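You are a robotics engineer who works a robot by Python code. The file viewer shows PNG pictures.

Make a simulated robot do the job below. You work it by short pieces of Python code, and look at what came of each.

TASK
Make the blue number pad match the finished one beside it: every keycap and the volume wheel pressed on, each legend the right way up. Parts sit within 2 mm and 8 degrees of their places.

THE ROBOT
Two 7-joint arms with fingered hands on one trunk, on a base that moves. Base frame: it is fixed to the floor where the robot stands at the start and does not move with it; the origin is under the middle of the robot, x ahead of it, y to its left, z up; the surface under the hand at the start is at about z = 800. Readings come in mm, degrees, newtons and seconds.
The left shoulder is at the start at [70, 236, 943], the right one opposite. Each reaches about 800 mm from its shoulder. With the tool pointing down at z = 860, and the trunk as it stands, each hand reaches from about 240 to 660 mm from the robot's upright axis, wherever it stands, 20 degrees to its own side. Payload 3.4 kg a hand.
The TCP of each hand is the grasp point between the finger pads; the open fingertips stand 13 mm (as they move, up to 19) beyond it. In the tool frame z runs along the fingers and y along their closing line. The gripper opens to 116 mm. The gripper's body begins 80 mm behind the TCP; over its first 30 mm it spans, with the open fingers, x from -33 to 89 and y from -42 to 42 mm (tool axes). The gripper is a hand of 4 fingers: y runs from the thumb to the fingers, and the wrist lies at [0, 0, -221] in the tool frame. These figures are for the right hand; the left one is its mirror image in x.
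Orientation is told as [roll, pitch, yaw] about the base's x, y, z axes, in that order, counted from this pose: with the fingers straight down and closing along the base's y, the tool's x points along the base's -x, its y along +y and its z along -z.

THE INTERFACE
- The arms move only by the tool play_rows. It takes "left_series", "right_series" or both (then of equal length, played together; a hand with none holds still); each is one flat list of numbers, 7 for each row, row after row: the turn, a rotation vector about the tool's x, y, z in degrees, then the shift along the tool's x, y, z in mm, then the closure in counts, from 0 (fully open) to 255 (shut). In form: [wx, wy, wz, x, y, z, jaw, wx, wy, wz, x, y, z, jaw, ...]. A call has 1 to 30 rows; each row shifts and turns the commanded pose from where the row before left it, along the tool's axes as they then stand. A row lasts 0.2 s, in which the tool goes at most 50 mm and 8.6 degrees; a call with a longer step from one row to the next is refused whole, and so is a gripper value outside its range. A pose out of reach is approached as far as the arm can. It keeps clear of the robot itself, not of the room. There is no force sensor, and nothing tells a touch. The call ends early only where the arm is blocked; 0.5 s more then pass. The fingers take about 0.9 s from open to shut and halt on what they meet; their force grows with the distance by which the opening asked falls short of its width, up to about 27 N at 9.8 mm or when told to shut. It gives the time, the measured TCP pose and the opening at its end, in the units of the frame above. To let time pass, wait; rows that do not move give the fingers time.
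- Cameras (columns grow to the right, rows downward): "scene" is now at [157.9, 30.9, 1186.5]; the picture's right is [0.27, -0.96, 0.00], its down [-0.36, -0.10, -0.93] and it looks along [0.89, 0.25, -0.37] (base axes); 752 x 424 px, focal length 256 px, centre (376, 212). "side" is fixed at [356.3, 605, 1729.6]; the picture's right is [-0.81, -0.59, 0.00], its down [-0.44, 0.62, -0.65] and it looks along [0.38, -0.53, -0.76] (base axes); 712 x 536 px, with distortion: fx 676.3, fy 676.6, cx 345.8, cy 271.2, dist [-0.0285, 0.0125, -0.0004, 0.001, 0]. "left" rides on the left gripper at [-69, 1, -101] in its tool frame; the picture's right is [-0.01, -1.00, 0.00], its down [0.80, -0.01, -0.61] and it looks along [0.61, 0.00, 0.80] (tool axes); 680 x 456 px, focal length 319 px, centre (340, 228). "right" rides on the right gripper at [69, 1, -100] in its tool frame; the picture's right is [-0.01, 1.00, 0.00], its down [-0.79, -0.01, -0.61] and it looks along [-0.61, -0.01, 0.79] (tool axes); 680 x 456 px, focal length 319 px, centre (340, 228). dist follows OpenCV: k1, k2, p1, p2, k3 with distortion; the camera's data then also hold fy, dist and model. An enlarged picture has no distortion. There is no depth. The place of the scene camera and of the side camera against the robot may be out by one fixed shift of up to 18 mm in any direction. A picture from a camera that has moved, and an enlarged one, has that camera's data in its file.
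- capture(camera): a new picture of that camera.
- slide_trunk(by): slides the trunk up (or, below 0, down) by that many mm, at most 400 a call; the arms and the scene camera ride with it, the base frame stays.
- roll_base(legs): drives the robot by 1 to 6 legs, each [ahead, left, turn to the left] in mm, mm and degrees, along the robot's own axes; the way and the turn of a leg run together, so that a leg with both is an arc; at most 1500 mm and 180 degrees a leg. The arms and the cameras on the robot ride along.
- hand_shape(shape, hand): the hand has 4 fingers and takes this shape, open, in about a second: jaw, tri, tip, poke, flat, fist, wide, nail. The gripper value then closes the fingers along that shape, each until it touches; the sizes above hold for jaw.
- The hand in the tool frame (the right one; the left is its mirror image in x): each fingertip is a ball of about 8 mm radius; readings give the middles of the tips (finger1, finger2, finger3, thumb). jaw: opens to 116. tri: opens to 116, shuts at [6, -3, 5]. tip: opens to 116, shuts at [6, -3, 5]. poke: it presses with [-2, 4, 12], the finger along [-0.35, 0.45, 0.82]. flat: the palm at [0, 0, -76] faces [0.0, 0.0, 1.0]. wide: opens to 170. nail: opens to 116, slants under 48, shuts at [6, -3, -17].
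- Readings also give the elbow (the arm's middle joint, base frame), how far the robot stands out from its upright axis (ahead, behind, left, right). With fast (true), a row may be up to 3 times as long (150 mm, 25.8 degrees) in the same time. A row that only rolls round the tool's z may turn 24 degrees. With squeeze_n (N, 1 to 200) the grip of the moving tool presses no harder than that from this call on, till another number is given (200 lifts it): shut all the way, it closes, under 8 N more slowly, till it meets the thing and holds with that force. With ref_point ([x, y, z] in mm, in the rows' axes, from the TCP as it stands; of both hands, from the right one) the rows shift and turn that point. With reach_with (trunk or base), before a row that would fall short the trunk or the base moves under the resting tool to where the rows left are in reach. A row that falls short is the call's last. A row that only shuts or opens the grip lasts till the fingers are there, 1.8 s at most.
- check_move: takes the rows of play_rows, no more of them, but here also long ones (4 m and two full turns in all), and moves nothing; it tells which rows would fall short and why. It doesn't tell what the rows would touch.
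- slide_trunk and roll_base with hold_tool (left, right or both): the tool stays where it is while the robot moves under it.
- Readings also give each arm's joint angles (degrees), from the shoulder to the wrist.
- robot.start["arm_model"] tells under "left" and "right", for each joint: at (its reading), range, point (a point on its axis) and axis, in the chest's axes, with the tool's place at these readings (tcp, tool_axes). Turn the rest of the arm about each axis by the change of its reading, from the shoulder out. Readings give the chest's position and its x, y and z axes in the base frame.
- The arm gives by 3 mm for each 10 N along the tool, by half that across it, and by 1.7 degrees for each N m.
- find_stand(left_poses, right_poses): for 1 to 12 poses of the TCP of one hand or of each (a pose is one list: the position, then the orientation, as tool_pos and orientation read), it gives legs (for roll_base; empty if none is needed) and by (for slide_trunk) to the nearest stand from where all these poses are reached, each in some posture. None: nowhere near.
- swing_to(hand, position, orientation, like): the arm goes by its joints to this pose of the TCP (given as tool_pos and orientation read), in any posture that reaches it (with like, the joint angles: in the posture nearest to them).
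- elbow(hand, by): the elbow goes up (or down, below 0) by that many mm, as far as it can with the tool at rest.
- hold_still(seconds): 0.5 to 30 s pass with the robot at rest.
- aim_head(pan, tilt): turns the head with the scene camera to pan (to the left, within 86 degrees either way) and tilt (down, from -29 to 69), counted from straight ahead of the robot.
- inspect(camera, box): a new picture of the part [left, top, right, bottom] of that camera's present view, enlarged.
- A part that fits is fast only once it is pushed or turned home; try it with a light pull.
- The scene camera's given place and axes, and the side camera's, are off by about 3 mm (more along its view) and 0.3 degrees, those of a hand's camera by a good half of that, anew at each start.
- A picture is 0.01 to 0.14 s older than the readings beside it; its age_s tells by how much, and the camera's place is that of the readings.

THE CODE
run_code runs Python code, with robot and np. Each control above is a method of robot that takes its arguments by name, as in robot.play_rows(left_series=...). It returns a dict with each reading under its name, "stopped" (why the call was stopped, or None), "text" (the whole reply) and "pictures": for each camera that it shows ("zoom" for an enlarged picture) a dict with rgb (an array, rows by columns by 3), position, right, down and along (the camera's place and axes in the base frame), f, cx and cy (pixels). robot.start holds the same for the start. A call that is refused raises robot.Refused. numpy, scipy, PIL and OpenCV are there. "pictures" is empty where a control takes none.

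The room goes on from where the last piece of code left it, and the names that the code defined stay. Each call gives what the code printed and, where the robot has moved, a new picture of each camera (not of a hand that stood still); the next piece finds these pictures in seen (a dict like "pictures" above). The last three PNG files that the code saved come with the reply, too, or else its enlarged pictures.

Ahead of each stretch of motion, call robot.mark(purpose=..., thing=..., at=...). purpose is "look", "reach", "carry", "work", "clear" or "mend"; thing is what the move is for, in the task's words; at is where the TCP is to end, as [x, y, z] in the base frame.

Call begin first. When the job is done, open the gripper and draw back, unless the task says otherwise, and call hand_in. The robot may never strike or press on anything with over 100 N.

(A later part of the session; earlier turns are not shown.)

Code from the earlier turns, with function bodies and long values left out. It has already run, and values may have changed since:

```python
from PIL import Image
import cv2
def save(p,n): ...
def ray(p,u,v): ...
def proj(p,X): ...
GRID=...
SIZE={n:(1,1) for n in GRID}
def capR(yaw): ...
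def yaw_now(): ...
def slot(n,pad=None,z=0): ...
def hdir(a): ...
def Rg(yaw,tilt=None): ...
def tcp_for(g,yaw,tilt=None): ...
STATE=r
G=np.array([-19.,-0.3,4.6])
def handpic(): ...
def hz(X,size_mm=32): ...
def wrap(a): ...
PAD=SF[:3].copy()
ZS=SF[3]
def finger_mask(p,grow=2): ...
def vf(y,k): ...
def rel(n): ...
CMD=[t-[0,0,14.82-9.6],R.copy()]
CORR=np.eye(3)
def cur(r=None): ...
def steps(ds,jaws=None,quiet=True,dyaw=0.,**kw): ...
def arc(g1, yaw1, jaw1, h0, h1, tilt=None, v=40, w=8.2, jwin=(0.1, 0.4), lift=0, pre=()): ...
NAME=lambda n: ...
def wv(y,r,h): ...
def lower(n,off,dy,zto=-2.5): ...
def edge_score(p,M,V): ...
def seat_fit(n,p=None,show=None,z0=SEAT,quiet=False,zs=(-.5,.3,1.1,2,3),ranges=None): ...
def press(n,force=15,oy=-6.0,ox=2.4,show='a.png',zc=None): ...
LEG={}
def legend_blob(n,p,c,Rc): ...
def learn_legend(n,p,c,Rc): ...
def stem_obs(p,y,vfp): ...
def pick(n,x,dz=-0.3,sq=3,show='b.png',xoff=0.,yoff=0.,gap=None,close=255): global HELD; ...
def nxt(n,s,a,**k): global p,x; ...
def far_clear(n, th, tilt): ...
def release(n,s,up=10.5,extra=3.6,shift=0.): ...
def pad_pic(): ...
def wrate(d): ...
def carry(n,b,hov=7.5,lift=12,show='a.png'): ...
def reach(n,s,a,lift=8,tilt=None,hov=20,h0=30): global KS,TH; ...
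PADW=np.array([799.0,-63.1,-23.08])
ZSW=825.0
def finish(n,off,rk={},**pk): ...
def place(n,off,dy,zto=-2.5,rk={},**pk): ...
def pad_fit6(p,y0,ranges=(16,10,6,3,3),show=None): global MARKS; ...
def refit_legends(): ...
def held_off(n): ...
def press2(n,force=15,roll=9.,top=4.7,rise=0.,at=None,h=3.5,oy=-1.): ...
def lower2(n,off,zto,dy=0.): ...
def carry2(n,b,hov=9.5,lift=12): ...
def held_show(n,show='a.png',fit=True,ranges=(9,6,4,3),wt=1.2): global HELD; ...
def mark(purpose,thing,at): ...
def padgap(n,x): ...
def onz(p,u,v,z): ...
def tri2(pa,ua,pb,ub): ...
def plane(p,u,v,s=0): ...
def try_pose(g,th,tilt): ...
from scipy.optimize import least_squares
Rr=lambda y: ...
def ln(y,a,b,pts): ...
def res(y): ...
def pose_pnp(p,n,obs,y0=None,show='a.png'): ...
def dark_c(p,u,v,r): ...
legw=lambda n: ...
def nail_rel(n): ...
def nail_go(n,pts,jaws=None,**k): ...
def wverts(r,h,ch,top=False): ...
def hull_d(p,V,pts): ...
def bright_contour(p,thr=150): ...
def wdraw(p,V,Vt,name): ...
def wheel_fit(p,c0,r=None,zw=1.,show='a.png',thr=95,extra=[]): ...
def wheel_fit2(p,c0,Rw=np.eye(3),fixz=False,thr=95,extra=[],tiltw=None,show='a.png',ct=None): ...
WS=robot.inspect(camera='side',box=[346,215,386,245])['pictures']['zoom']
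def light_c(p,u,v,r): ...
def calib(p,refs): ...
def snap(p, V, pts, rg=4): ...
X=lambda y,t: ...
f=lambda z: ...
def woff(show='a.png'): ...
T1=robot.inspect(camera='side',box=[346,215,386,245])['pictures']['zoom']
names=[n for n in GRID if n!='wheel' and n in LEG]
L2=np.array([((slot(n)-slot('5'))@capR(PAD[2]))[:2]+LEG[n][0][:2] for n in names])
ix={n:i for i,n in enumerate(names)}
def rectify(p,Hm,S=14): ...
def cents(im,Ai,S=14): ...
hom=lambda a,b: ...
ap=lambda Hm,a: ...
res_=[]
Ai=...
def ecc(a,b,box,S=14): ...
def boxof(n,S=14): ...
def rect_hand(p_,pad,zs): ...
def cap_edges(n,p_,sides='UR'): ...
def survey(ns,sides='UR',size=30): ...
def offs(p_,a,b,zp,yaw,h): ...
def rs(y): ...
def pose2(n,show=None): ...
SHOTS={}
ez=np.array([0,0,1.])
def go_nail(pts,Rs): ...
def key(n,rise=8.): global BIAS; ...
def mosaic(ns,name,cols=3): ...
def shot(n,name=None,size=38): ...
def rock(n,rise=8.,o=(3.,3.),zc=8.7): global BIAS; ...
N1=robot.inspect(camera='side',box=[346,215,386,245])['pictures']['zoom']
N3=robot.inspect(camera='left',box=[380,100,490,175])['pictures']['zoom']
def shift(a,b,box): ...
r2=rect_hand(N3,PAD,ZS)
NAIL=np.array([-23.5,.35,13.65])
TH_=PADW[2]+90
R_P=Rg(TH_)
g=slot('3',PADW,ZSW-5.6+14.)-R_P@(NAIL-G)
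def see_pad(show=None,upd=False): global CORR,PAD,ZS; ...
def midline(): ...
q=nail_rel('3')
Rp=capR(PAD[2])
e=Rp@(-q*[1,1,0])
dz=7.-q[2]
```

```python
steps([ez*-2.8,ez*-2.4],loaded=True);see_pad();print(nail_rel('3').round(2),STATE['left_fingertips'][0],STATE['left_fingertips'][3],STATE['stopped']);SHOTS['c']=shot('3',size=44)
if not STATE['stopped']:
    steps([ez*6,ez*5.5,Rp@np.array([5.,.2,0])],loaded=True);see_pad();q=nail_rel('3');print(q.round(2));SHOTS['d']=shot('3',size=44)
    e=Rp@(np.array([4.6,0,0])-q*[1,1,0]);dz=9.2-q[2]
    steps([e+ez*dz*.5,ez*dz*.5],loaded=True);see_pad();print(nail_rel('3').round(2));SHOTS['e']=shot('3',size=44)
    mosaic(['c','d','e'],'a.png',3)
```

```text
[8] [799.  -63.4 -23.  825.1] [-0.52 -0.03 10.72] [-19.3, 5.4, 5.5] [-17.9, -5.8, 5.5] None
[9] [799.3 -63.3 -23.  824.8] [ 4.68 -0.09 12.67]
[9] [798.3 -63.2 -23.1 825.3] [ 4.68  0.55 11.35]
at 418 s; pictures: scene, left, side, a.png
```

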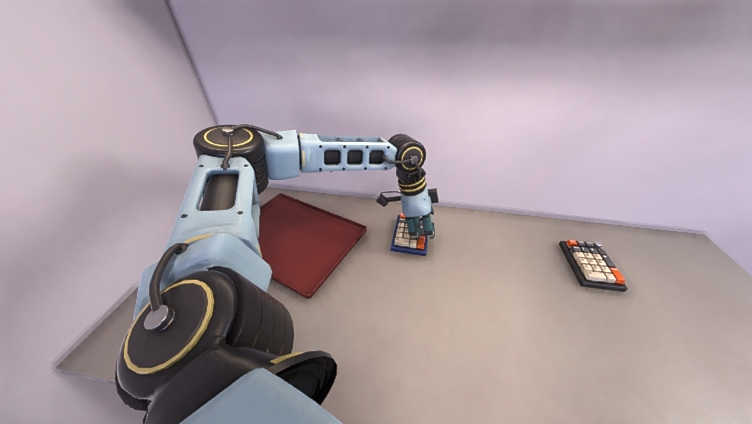

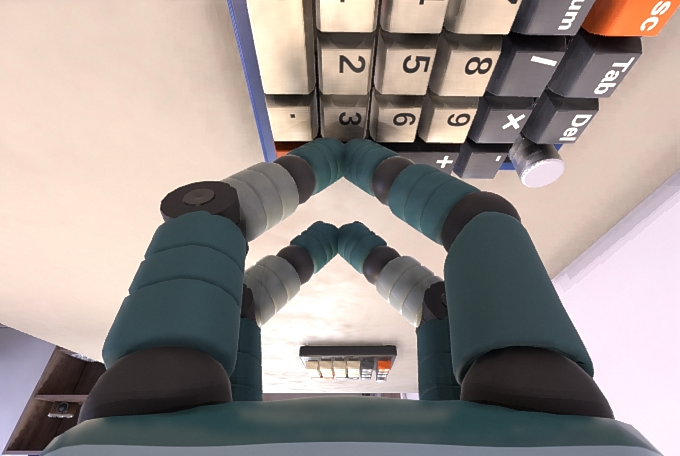

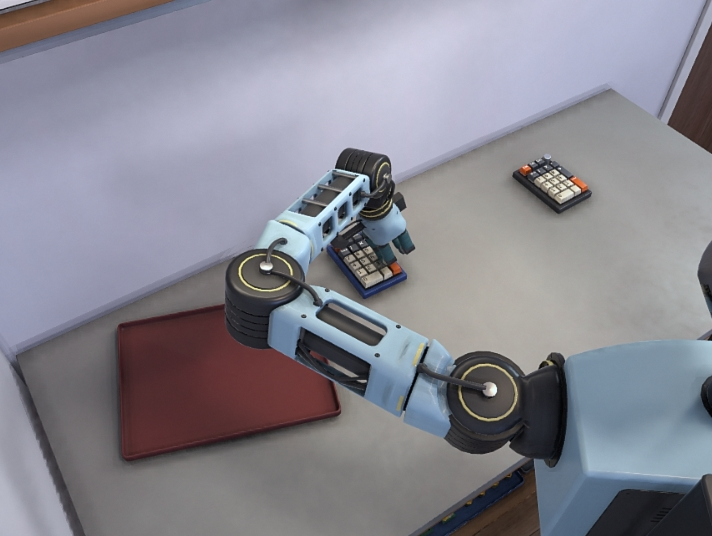

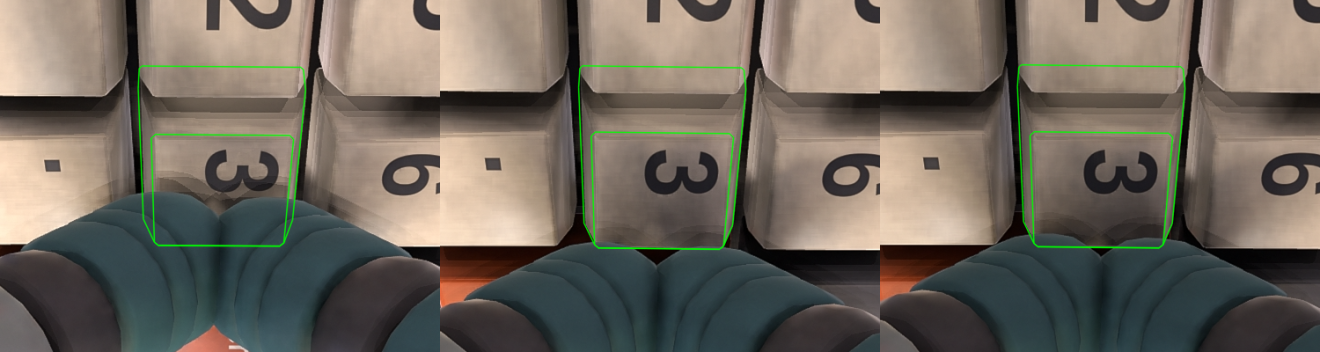

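```python
def legoff(ns,ref=res_[0][0]):
    out={}
    for n in ns:
        p_=hz(slot(n,z=ZS+4.75),30+19*(SIZE.get(n,(1,1))!=(1,1)));im=rect_hand(p_,PAD,ZS)
        bx=boxof(n) if n not in '-.' else tuple(int(v) for v in np.r_[(Ai@np.r_[L2[ix[n]],1])[:2]-32,(Ai@np.r_[L2[ix[n]],1])[:2]+32])
        try: out[n]=np.array(ecc(ref,im,bx),float).round(2).tolist()
        except Exception as ex: out[n]=None
    print(out);return out
_=legoff(['.','3','6','9','2','5','8','x','/'])
```

```text
{'.': [-0.8, 0.15, 0.05], '3': [0.1, 0.25, 0.15], '6': [1.3, 0.11, 0.11], '9': [0.2, 0.11, 0.18], '2': [-0.1, 0.08, 0.16], '5': [0.2, -0.21, 0.3], '8': [-0.0, 0.1, 0.3], 'x': [-0.1, 0.07, 0.14], '/': [-0.3, -0.0, 0.31]}
at 418 s; pictures: 1103_zoom.png, 1104_zoom.png, 1105_zoom.png
```

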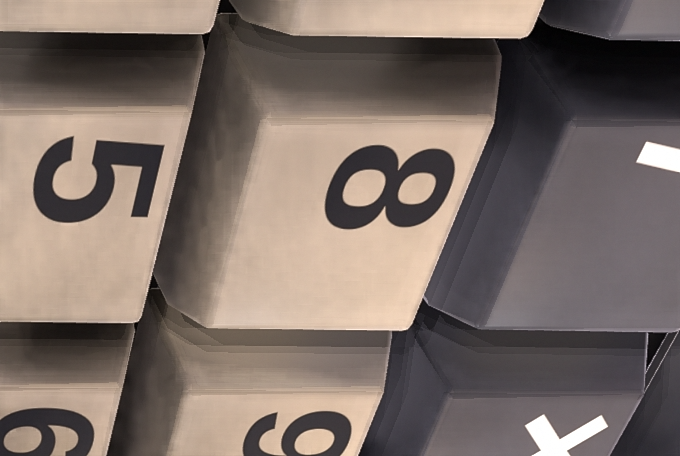

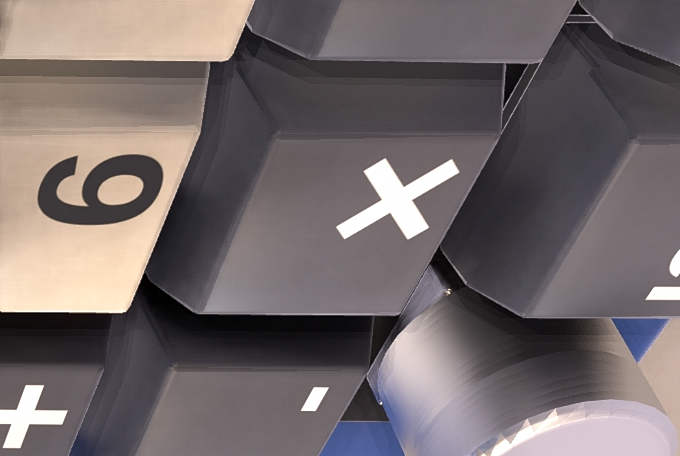

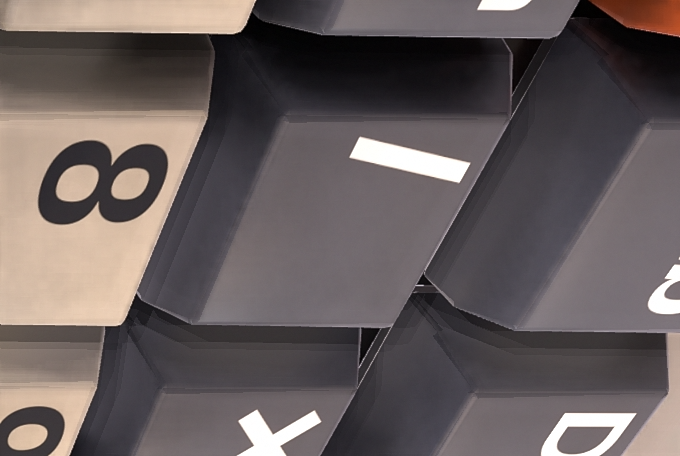

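```python
BIAS=np.zeros(3);PREV=11.3
def key2(n):
    global BIAS,PREV
    zc=11.3+(4.6 if n=='wheel' else 0);n0=CMD[0]+CMD[1]@NAIL;Rp=capR(PAD[2]);w=np.array([0,0,zc+2.6])
    hov=slot(n,PADW,ZSW-5.6)+Rp@w+BIAS;zt=hov[2]+.8+max(0,PREV-zc);up=np.r_[n0[:2],zt];PREV=zc
    mark('work',NAME(n),hov-2.6*ez-R_P@NAIL)
    mid=up+(hov-up)*.55;mid[2]=zt+1.2;over=np.r_[hov[:2],zt]
    pts=[n0+(up-n0)*.75,up,mid]+([over] if zt-hov[2]>2 else [])+[hov]
    go_nail(pts,[R_P]*len(pts))
    see_pad();m=midline()
    if abs(m)<2.5: NAIL[1]=m
    q=nail_rel(n);e=capR(PAD[2])@(w-q);BIAS+=.35*np.clip(e,-1.5,1.5)
    if np.linalg.norm(e)>3: print('!! off',q);return None
    n1=CMD[0]+CMD[1]@NAIL+e*[1,1,0];dz=zc-9.5-q[2]
    go_nail([n1+ez*dz*a for a in (.12,.35,.62,.85,1.)],[R_P]*5)
    see_pad();q2=nail_rel(n)
    SHOTS[n]=shot(n,size=44) if n!='wheel' else hz(slot(n,z=ZS+5),44)['rgb']
    print('%-5s hover'%n,q.round(1),'pressed',q2.round(1),'force about',round((q2[2]-zc+9.5)/.3),'stopped',STATE['stopped'])
    return None if STATE['stopped'] or np.linalg.norm(q2[:2])>2 or abs(q2[2]-zc+.6)>1 else q2
def run(batch):
    done=[]
    for n in batch:
        r_=key2(n);done.append(n)
        if r_ is None: print('stop at',n);break
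    mosaic(done,'a.png')
run(('.','Enter','+','-','wheel'))
```

```text
[10] [798.6 -61.9 -23.1 824.9] [8] [799.6 -62.5 -23.1 824.9] .     hover [ 0.3 -1.  14.2] pressed [-0.2  0.6 11. ] force about 31 stopped None
[7] [799.  -62.7 -23.  824.6] [7] [798.8 -62.6 -23.1 825.8] Enter hover [ 0.2 -0.2 13.7] pressed [-0.2  0.  11. ] force about 31 stopped None
[8] [797.4 -63.  -23.1 826.5] [6] [798.3 -63.  -23.1 825.3] +     hover [-0.7  0.1 13.1] pressed [-0.3 -0.1 11.1] force about 31 stopped None
[7] [799.  -63.3 -23.1 825. ] [6] [799.1 -62.7 -23.  825.1] -     hover [ 0.3  0.  14.1] pressed [-0.6  0.4 11.2] force about 31 stopped None
[8] [798.4 -63.5 -23.  825.2] [7] [798.6 -63.  -23.  825.3] wheel hover [-0.2 -1.3 18.8] pressed [-0.2  0.4 15.3] force about 30 stopped None
at 431 s; pictures: scene, left, side, a.png
```

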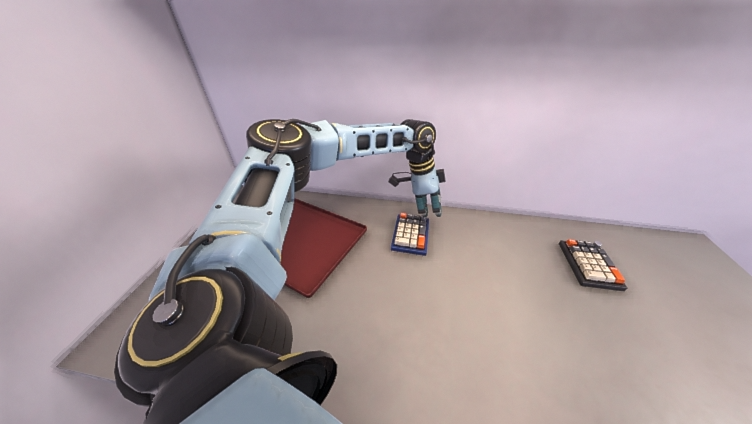

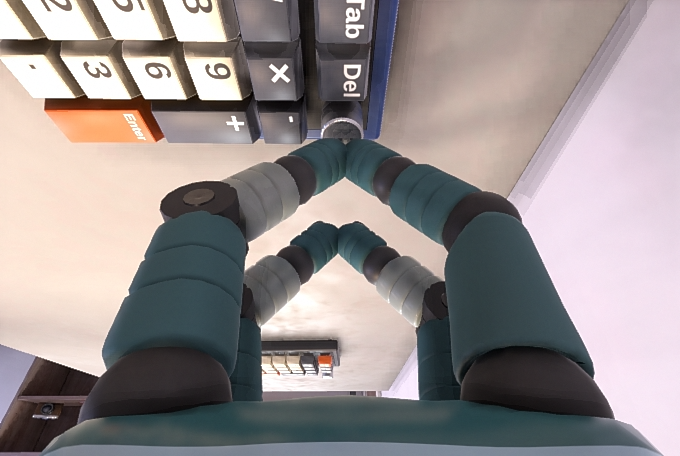

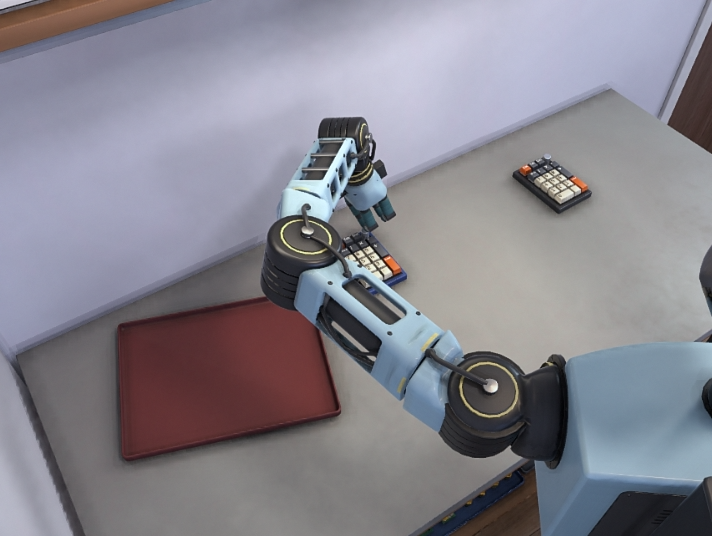

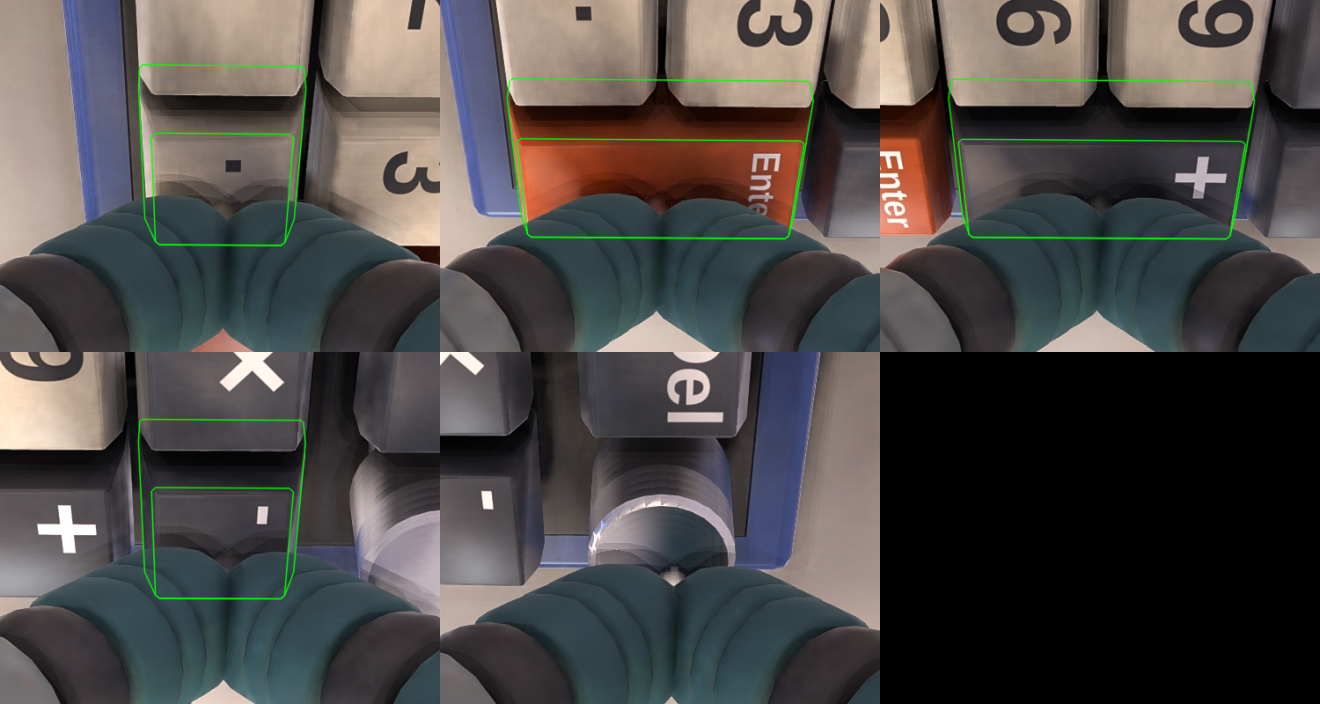

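```python
for n in ('.','3','6','9','x','Del','Enter','+','-'):
    p_=hz(slot(n,z=ZS+4.75),30+19*(SIZE.get(n,(1,1))!=(1,1)))
    try: e=cap_edges(n,p_,'R');print(n,np.round(e['R'],2))
    except Exception as ex: print(n,'-')
Image.fromarray(rect_hand(hz(slot('3',z=ZS+4.75),70),PAD,ZS)[900:1890,400:1330]).save('a.png')
```

```text
. [0.06 0.71 0.  ]
3 [ 0.07 -0.26  0.01]
6 [0.09 0.39 0.01]
9 [0.09 0.13 0.01]
x [0.1  0.13 0.01]
Del [0.1  0.63 0.  ]
Enter [-0.06  0.37  0.01]
+ [-0.01 -0.24  0.02]
- [ 0.04 -0.85  0.01]
at 431 s; pictures: a.png
```

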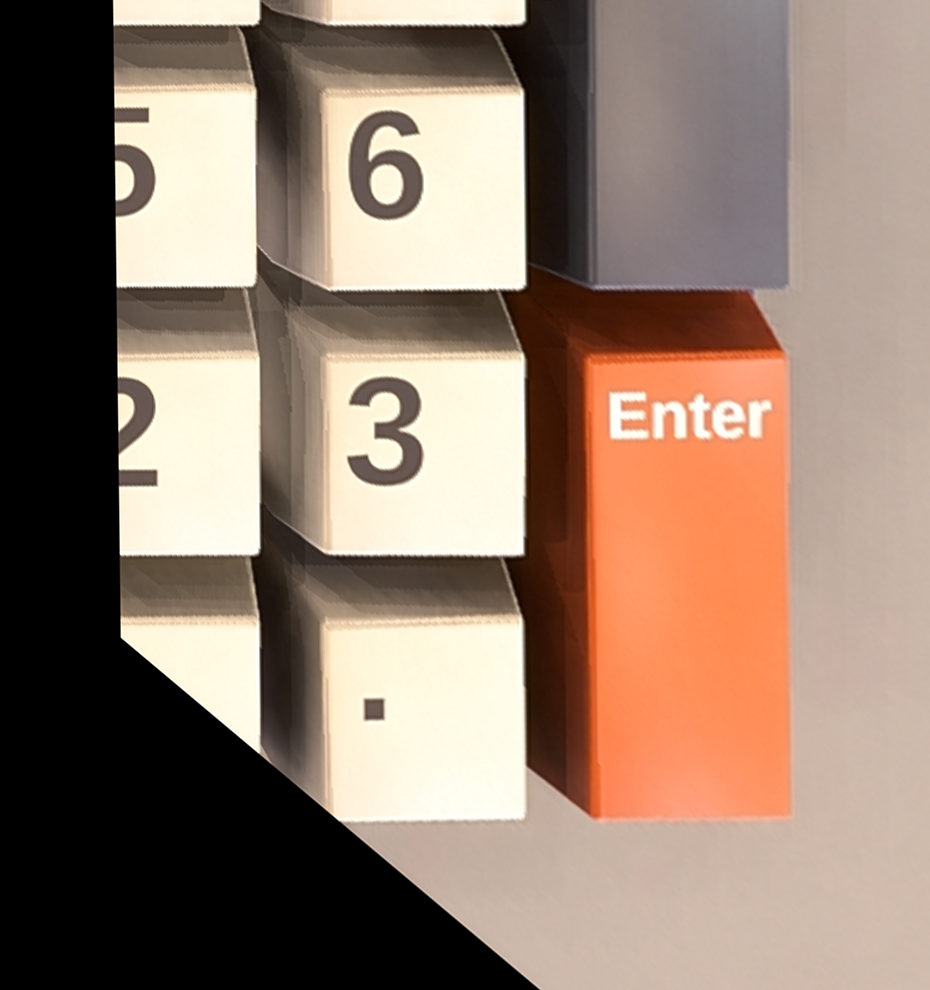

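```python
run(('x','9','6','2','5','8','/','Tab'))
```

```text
[9] [799.4 -61.8 -23.1 824.3] [9] [799.6 -64.  -23.  825.3] x     hover [ 0.1  1.3 14.7] pressed [ 0.3 -0.5 11.2] force about 31 stopped None
[6] [797.6 -62.5 -23.  825.9] [4] [798.4 -64.  -23.1 825.5] 9     hover [-0.7  1.  14.8] pressed [ 0.8 -0.9  9.9] force about 27 stopped None
[7] [798.4 -63.4 -23.  824.8] [7] [798.8 -63.2 -23.  825.8] 6     hover [-0.   0.8 13.6] pressed [ 0.1 -0.5 11.3] force about 32 stopped None
[9] [799.  -64.4 -23.2 824.7] [9] [798.9 -63.1 -23.  826.2] 2     hover [ 0.7  0.  13. ] pressed [-0.2 -0.4 11.4] force about 32 stopped None
[8] [799.  -62.8 -23.1 824.4] [8] [799.4 -62.9 -23.  824.7] 5     hover [-0.5 -0.5 13.5] pressed [ 0.8  0.1 11. ] force about 31 stopped None
[10] [799.3 -62.6 -23.1 824. ] [8] [799.1 -62.6 -23.1 826. ] 8     hover [-0.1 -0.8 13.6] pressed [ 0.4 -0.5 11.3] force about 32 stopped None
[7] [798.8 -63.9 -22.7 825.7] [9] [798.7 -62.6 -23.2 824.4] /     hover [ 0.1 -0.2 14.5] pressed [ 1.   0.1 10.8] force about 30 stopped None
[10] [799.1 -64.  -23.1 825.3] [5] [798.3 -63.2 -24.2 825.5] Tab   hover [ 1.  -0.3 13.1] pressed [-0.7  0.3 11.4] force about 32 stopped None
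at 451 s; pictures: scene, left, side, a.png
```

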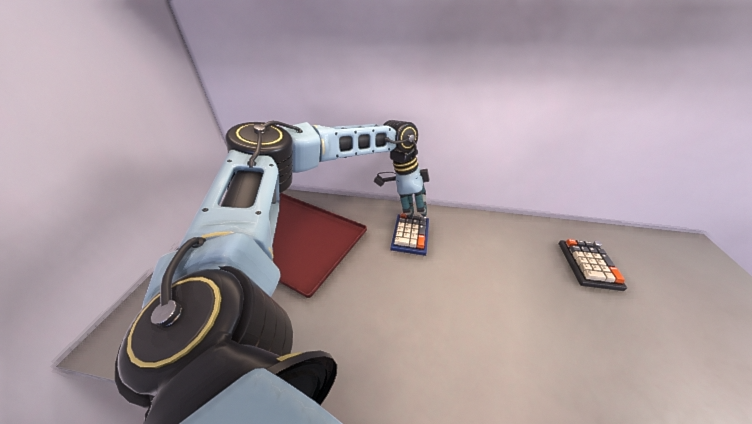

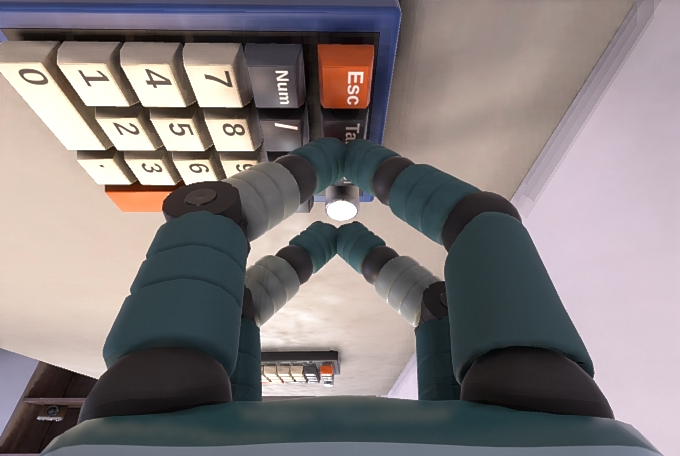

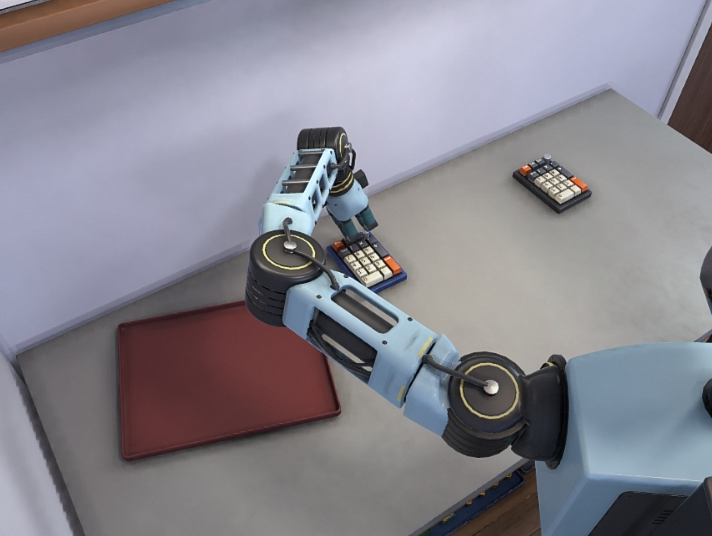

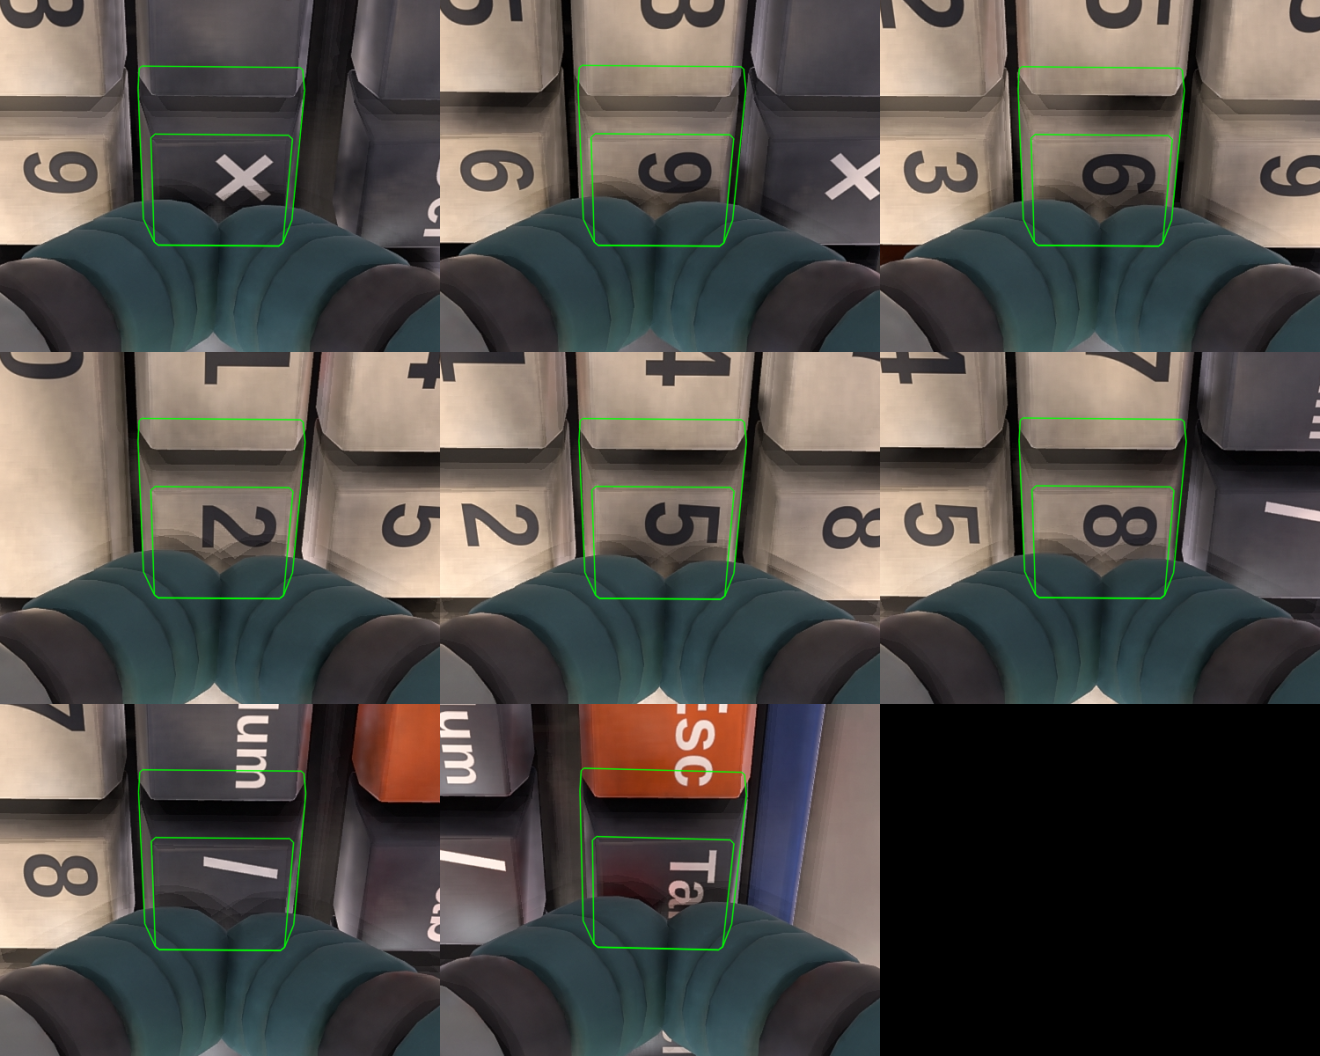

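```python
PAD[2]=PADW[2]
_=legoff(['2','5','8','/','1','4','7','Num'])
run(('Esc','Num','7','4','1','0'))
```

```text
{'2': [-0.0, 0.66, 0.42], '5': [-0.1, 0.71, 0.57], '8': None, '/': [-0.6, 0.72, 0.54], '1': [-0.2, 0.53, 0.51], '4': [-0.2, 0.59, 0.66], '7': [-0.2, 0.65, 0.77], 'Num': [-0.3, 0.7, 0.75]}
[8] [798.9 -64.  -23.2 825.9] [7] [800.  -64.  -23.1 825.3] Esc   hover [-0.2  0.4 13.8] pressed [ 0.  -0.5 11.5] force about 32 stopped None
[6] [799.6 -63.3 -23.1 825.1] [5] [798.2 -63.  -23.1 825.2] Num   hover [-0.4  0.3 13.8] pressed [ 0.1 -0.7 11.2] force about 31 stopped None
[6] [799.8 -63.2 -23.2 824.2] [4] [798.6 -62.9 -23.2 824.6] 7     hover [ 0.7  0.3 14.2] pressed [-0.1 -0.5 11.3] force about 32 stopped None
[4] [799.7 -64.  -23.1 825.5] [4] [797.6 -62.8 -23.  824.7] 4     hover [-0.4  0.3 14.3] pressed [ 0.2  0.2 10.7] force about 30 stopped None
[3] [797.8 -62.5 -23.  824.4] [3] [798.8 -63.3 -23.  824.5] 1     hover [-0.3  0.2 13.4] pressed [ 0.  -0.7 11.1] force about 31 stopped None
[10] [799.1 -63.5 -23.  825.1] [9] [797.5 -63.  -23.  824.6] 0     hover [-0.5 -0.3 13.9] pressed [ 0.8 -0.3 11.2] force about 31 stopped None
at 467 s; pictures: scene, left, side, a.png
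```

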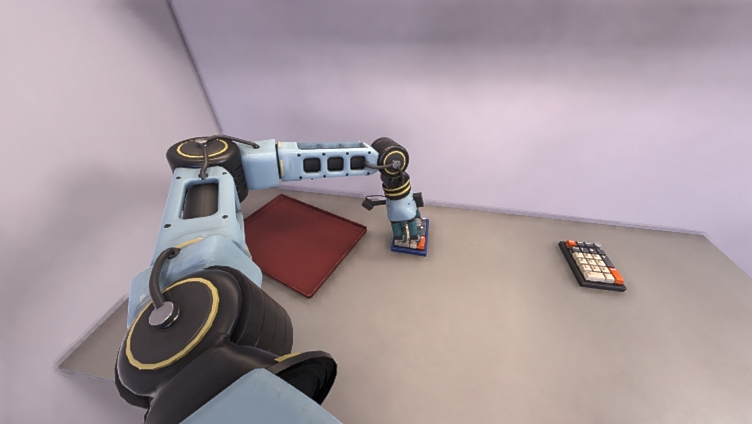

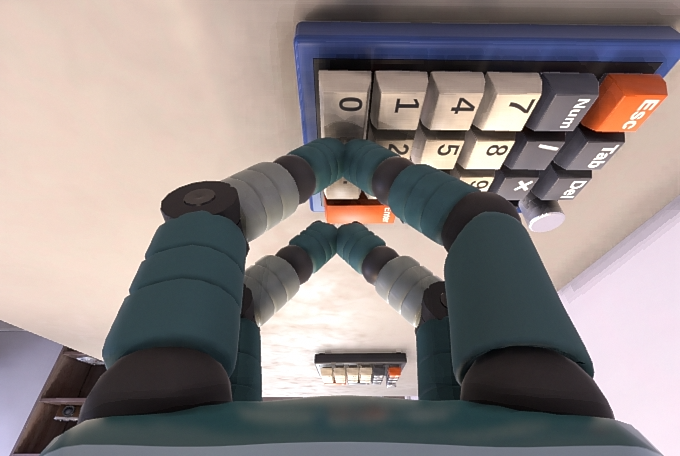

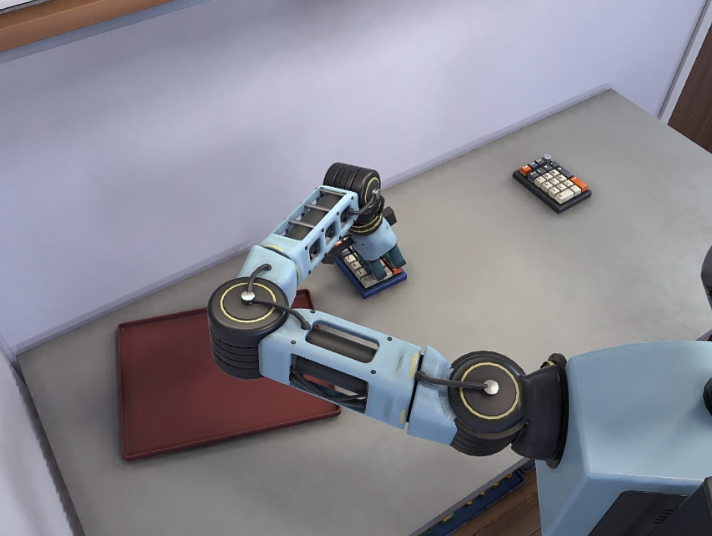

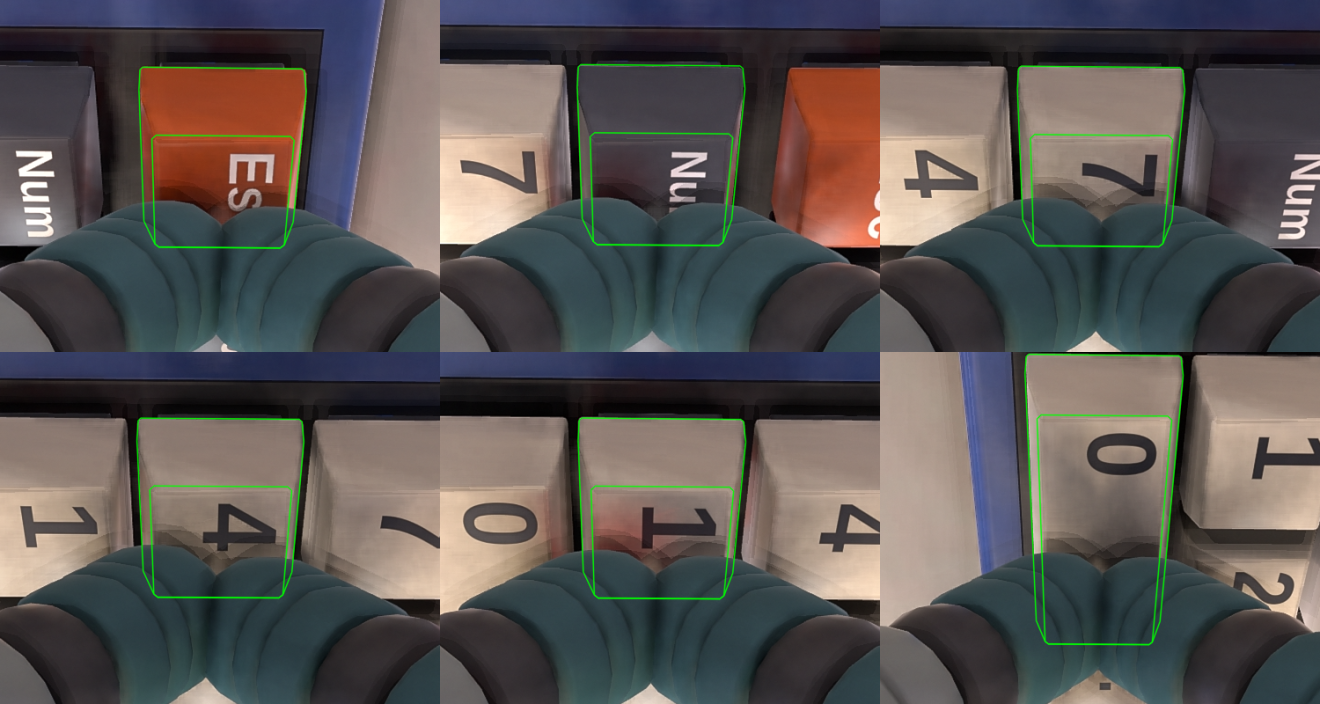

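```python
MEND=False;th=yaw_now();g1=np.array([790.,70.,945.])
mark('clear','number pad',tcp_for(g1,th))
p0=CMD[0]+CMD[1]@G;pts=[p0+[0,0,12],p0+[0,0,34]];a0=pts[-1]
for u in (.24,.47,.68,.85,.96,1.): pts.append((1-u)**2*a0+2*u*(1-u)*(a0+[0,0,60])+u*u*g1)
ds=np.diff(np.array([p0]+pts),axis=0);print(np.linalg.norm(ds,axis=1).round(0))
steps(ds,jaws=[255,220,160,100,50,0,0,0])
print(STATE['left_finger_gap'],cur()[0],STATE['stopped'])
c_=proj(handpic(),np.array([slot(n,PADW,ZSW) for n in GRID]));lo=c_.min(0)-28;hi=c_.max(0)+28
PH2=robot.inspect(camera='left',box=[int(lo[0]),int(max(lo[1],0)),int(hi[0]),int(hi[1])])['pictures']['zoom'];save(PH2,'a.png')
save(robot.inspect(camera='scene',box=[380,208,450,258])['pictures']['zoom'],'c.png')
W3=np.array([slot(n,PADW,ZSW-5.55)+capR(PADW[2])@LEG[n][0] for n in names]);Hm=hom(L2,proj(PH2,W3))
for k in range(4):
    im,Ai=rectify(PH2,Hm);Hm=hom(L2,ap(Hm,cents(im,Ai)))
im,Ai=rectify(PH2,Hm);D_={}
for n in names:
    bx=boxof(n) if n not in '-.' else tuple(int(v) for v in np.r_[(Ai@np.r_[L2[ix[n]],1])[:2]-32,(Ai@np.r_[L2[ix[n]],1])[:2]+32])
    try: D_[n]=np.array(ecc(res_[0][0],im,bx),float)
    except Exception: pass
ns=list(D_);A_=np.c_[np.ones(len(ns)),L2[[ix[n] for n in ns]]];V_=np.array([D_[n][1:] for n in ns]);V_=V_-A_@np.linalg.lstsq(A_,V_,rcond=None)[0]
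print({n:(round(float(D_[n][0]),1),*v.round(2).tolist()) for n,v in zip(ns,V_)})
Image.fromarray(np.hstack([im,res_[0][0]])).resize((1330,945)).save('b.png')
```

```text
[12. 22. 27. 27. 29. 29. 21.  8.]
115.2 [782.9  53.5 955.5] None
{'Esc': (-0.0, -0.02, -0.01), 'Tab': (-0.1, -0.01, -0.05), 'Del': (0.4, -0.04, -0.08), 'Num': (0.0, -0.03, 0.0), '/': (-0.7, 0.05, 0.16), 'x': (-0.0, -0.01, -0.03), '-': (-1.5, 0.09, 0.04), '7': (-0.0, -0.0, 0.05), '8': (-0.1, 0.02, 0.0), '9': (0.0, 0.03, -0.01), '+': (-0.6, -0.09, -0.05), '4': (-0.2, -0.02, -0.01), '5': (-0.3, 0.03, 0.02), '6': (0.6, 0.03, -0.02), '1': (-0.1, -0.03, -0.04), '2': (0.2, 0.01, -0.03), '3': (-0.2, 0.05, 0.01), 'Enter': (0.6, -0.09, 0.07), '0': (-0.1, -0.02, -0.02), '.': (1.2, 0.03, -0.02)}
at 469 s; pictures: scene, left, side, a.png, c.png, b.png
```

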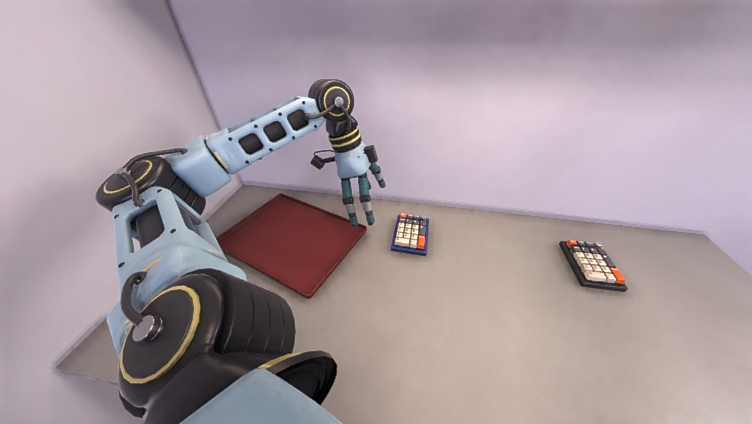

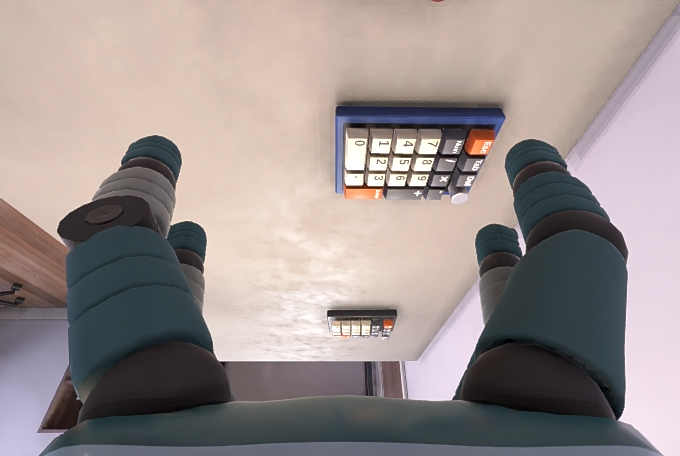

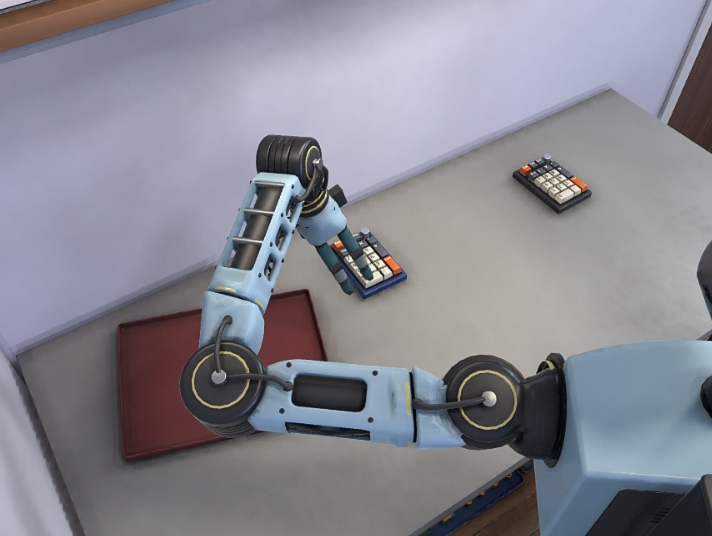

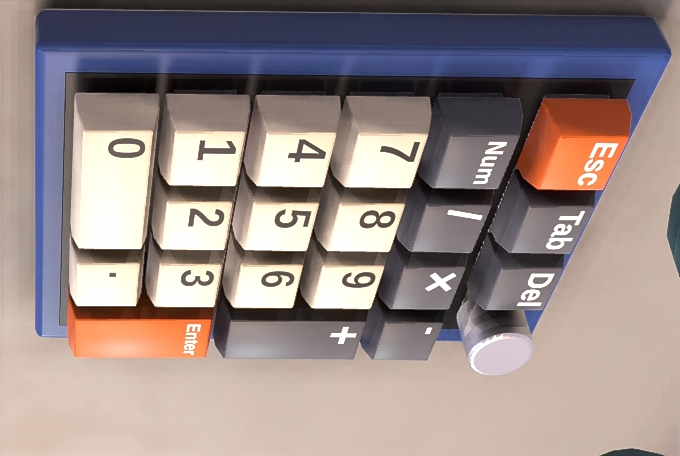

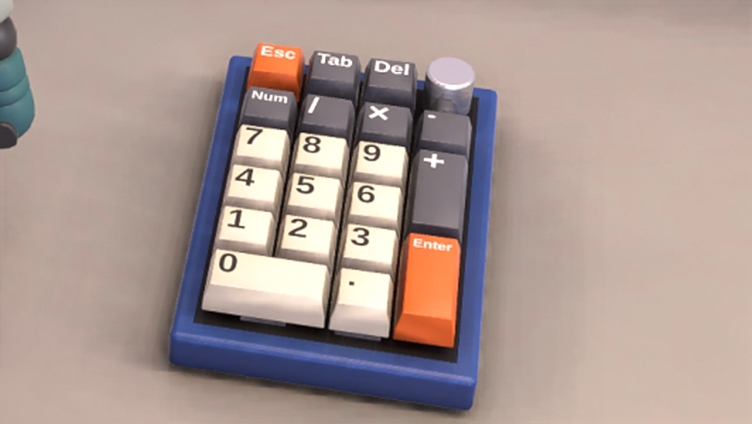

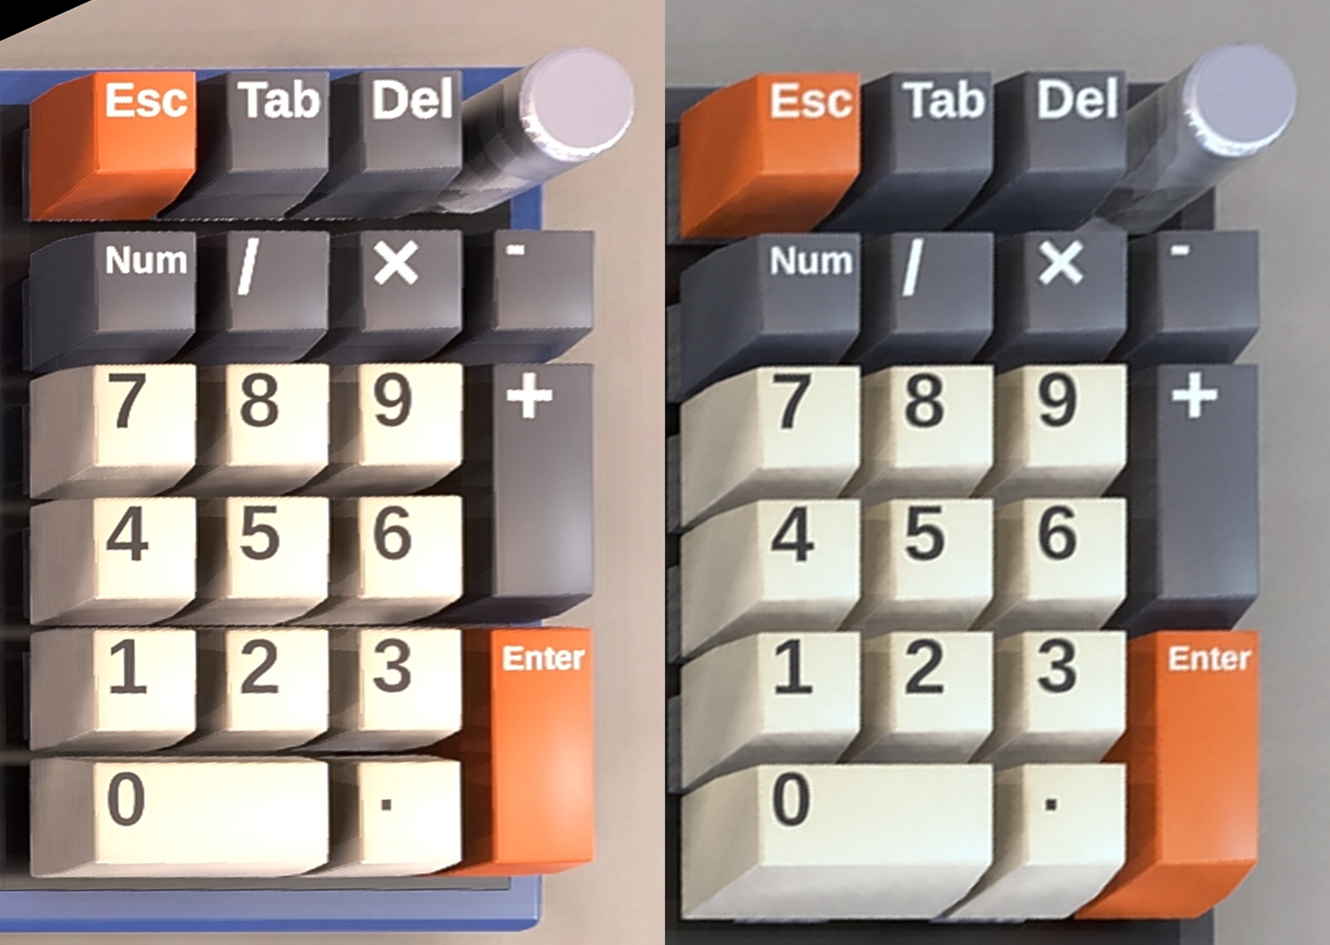

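Request:
hand_in()

```text
Handed in.
```

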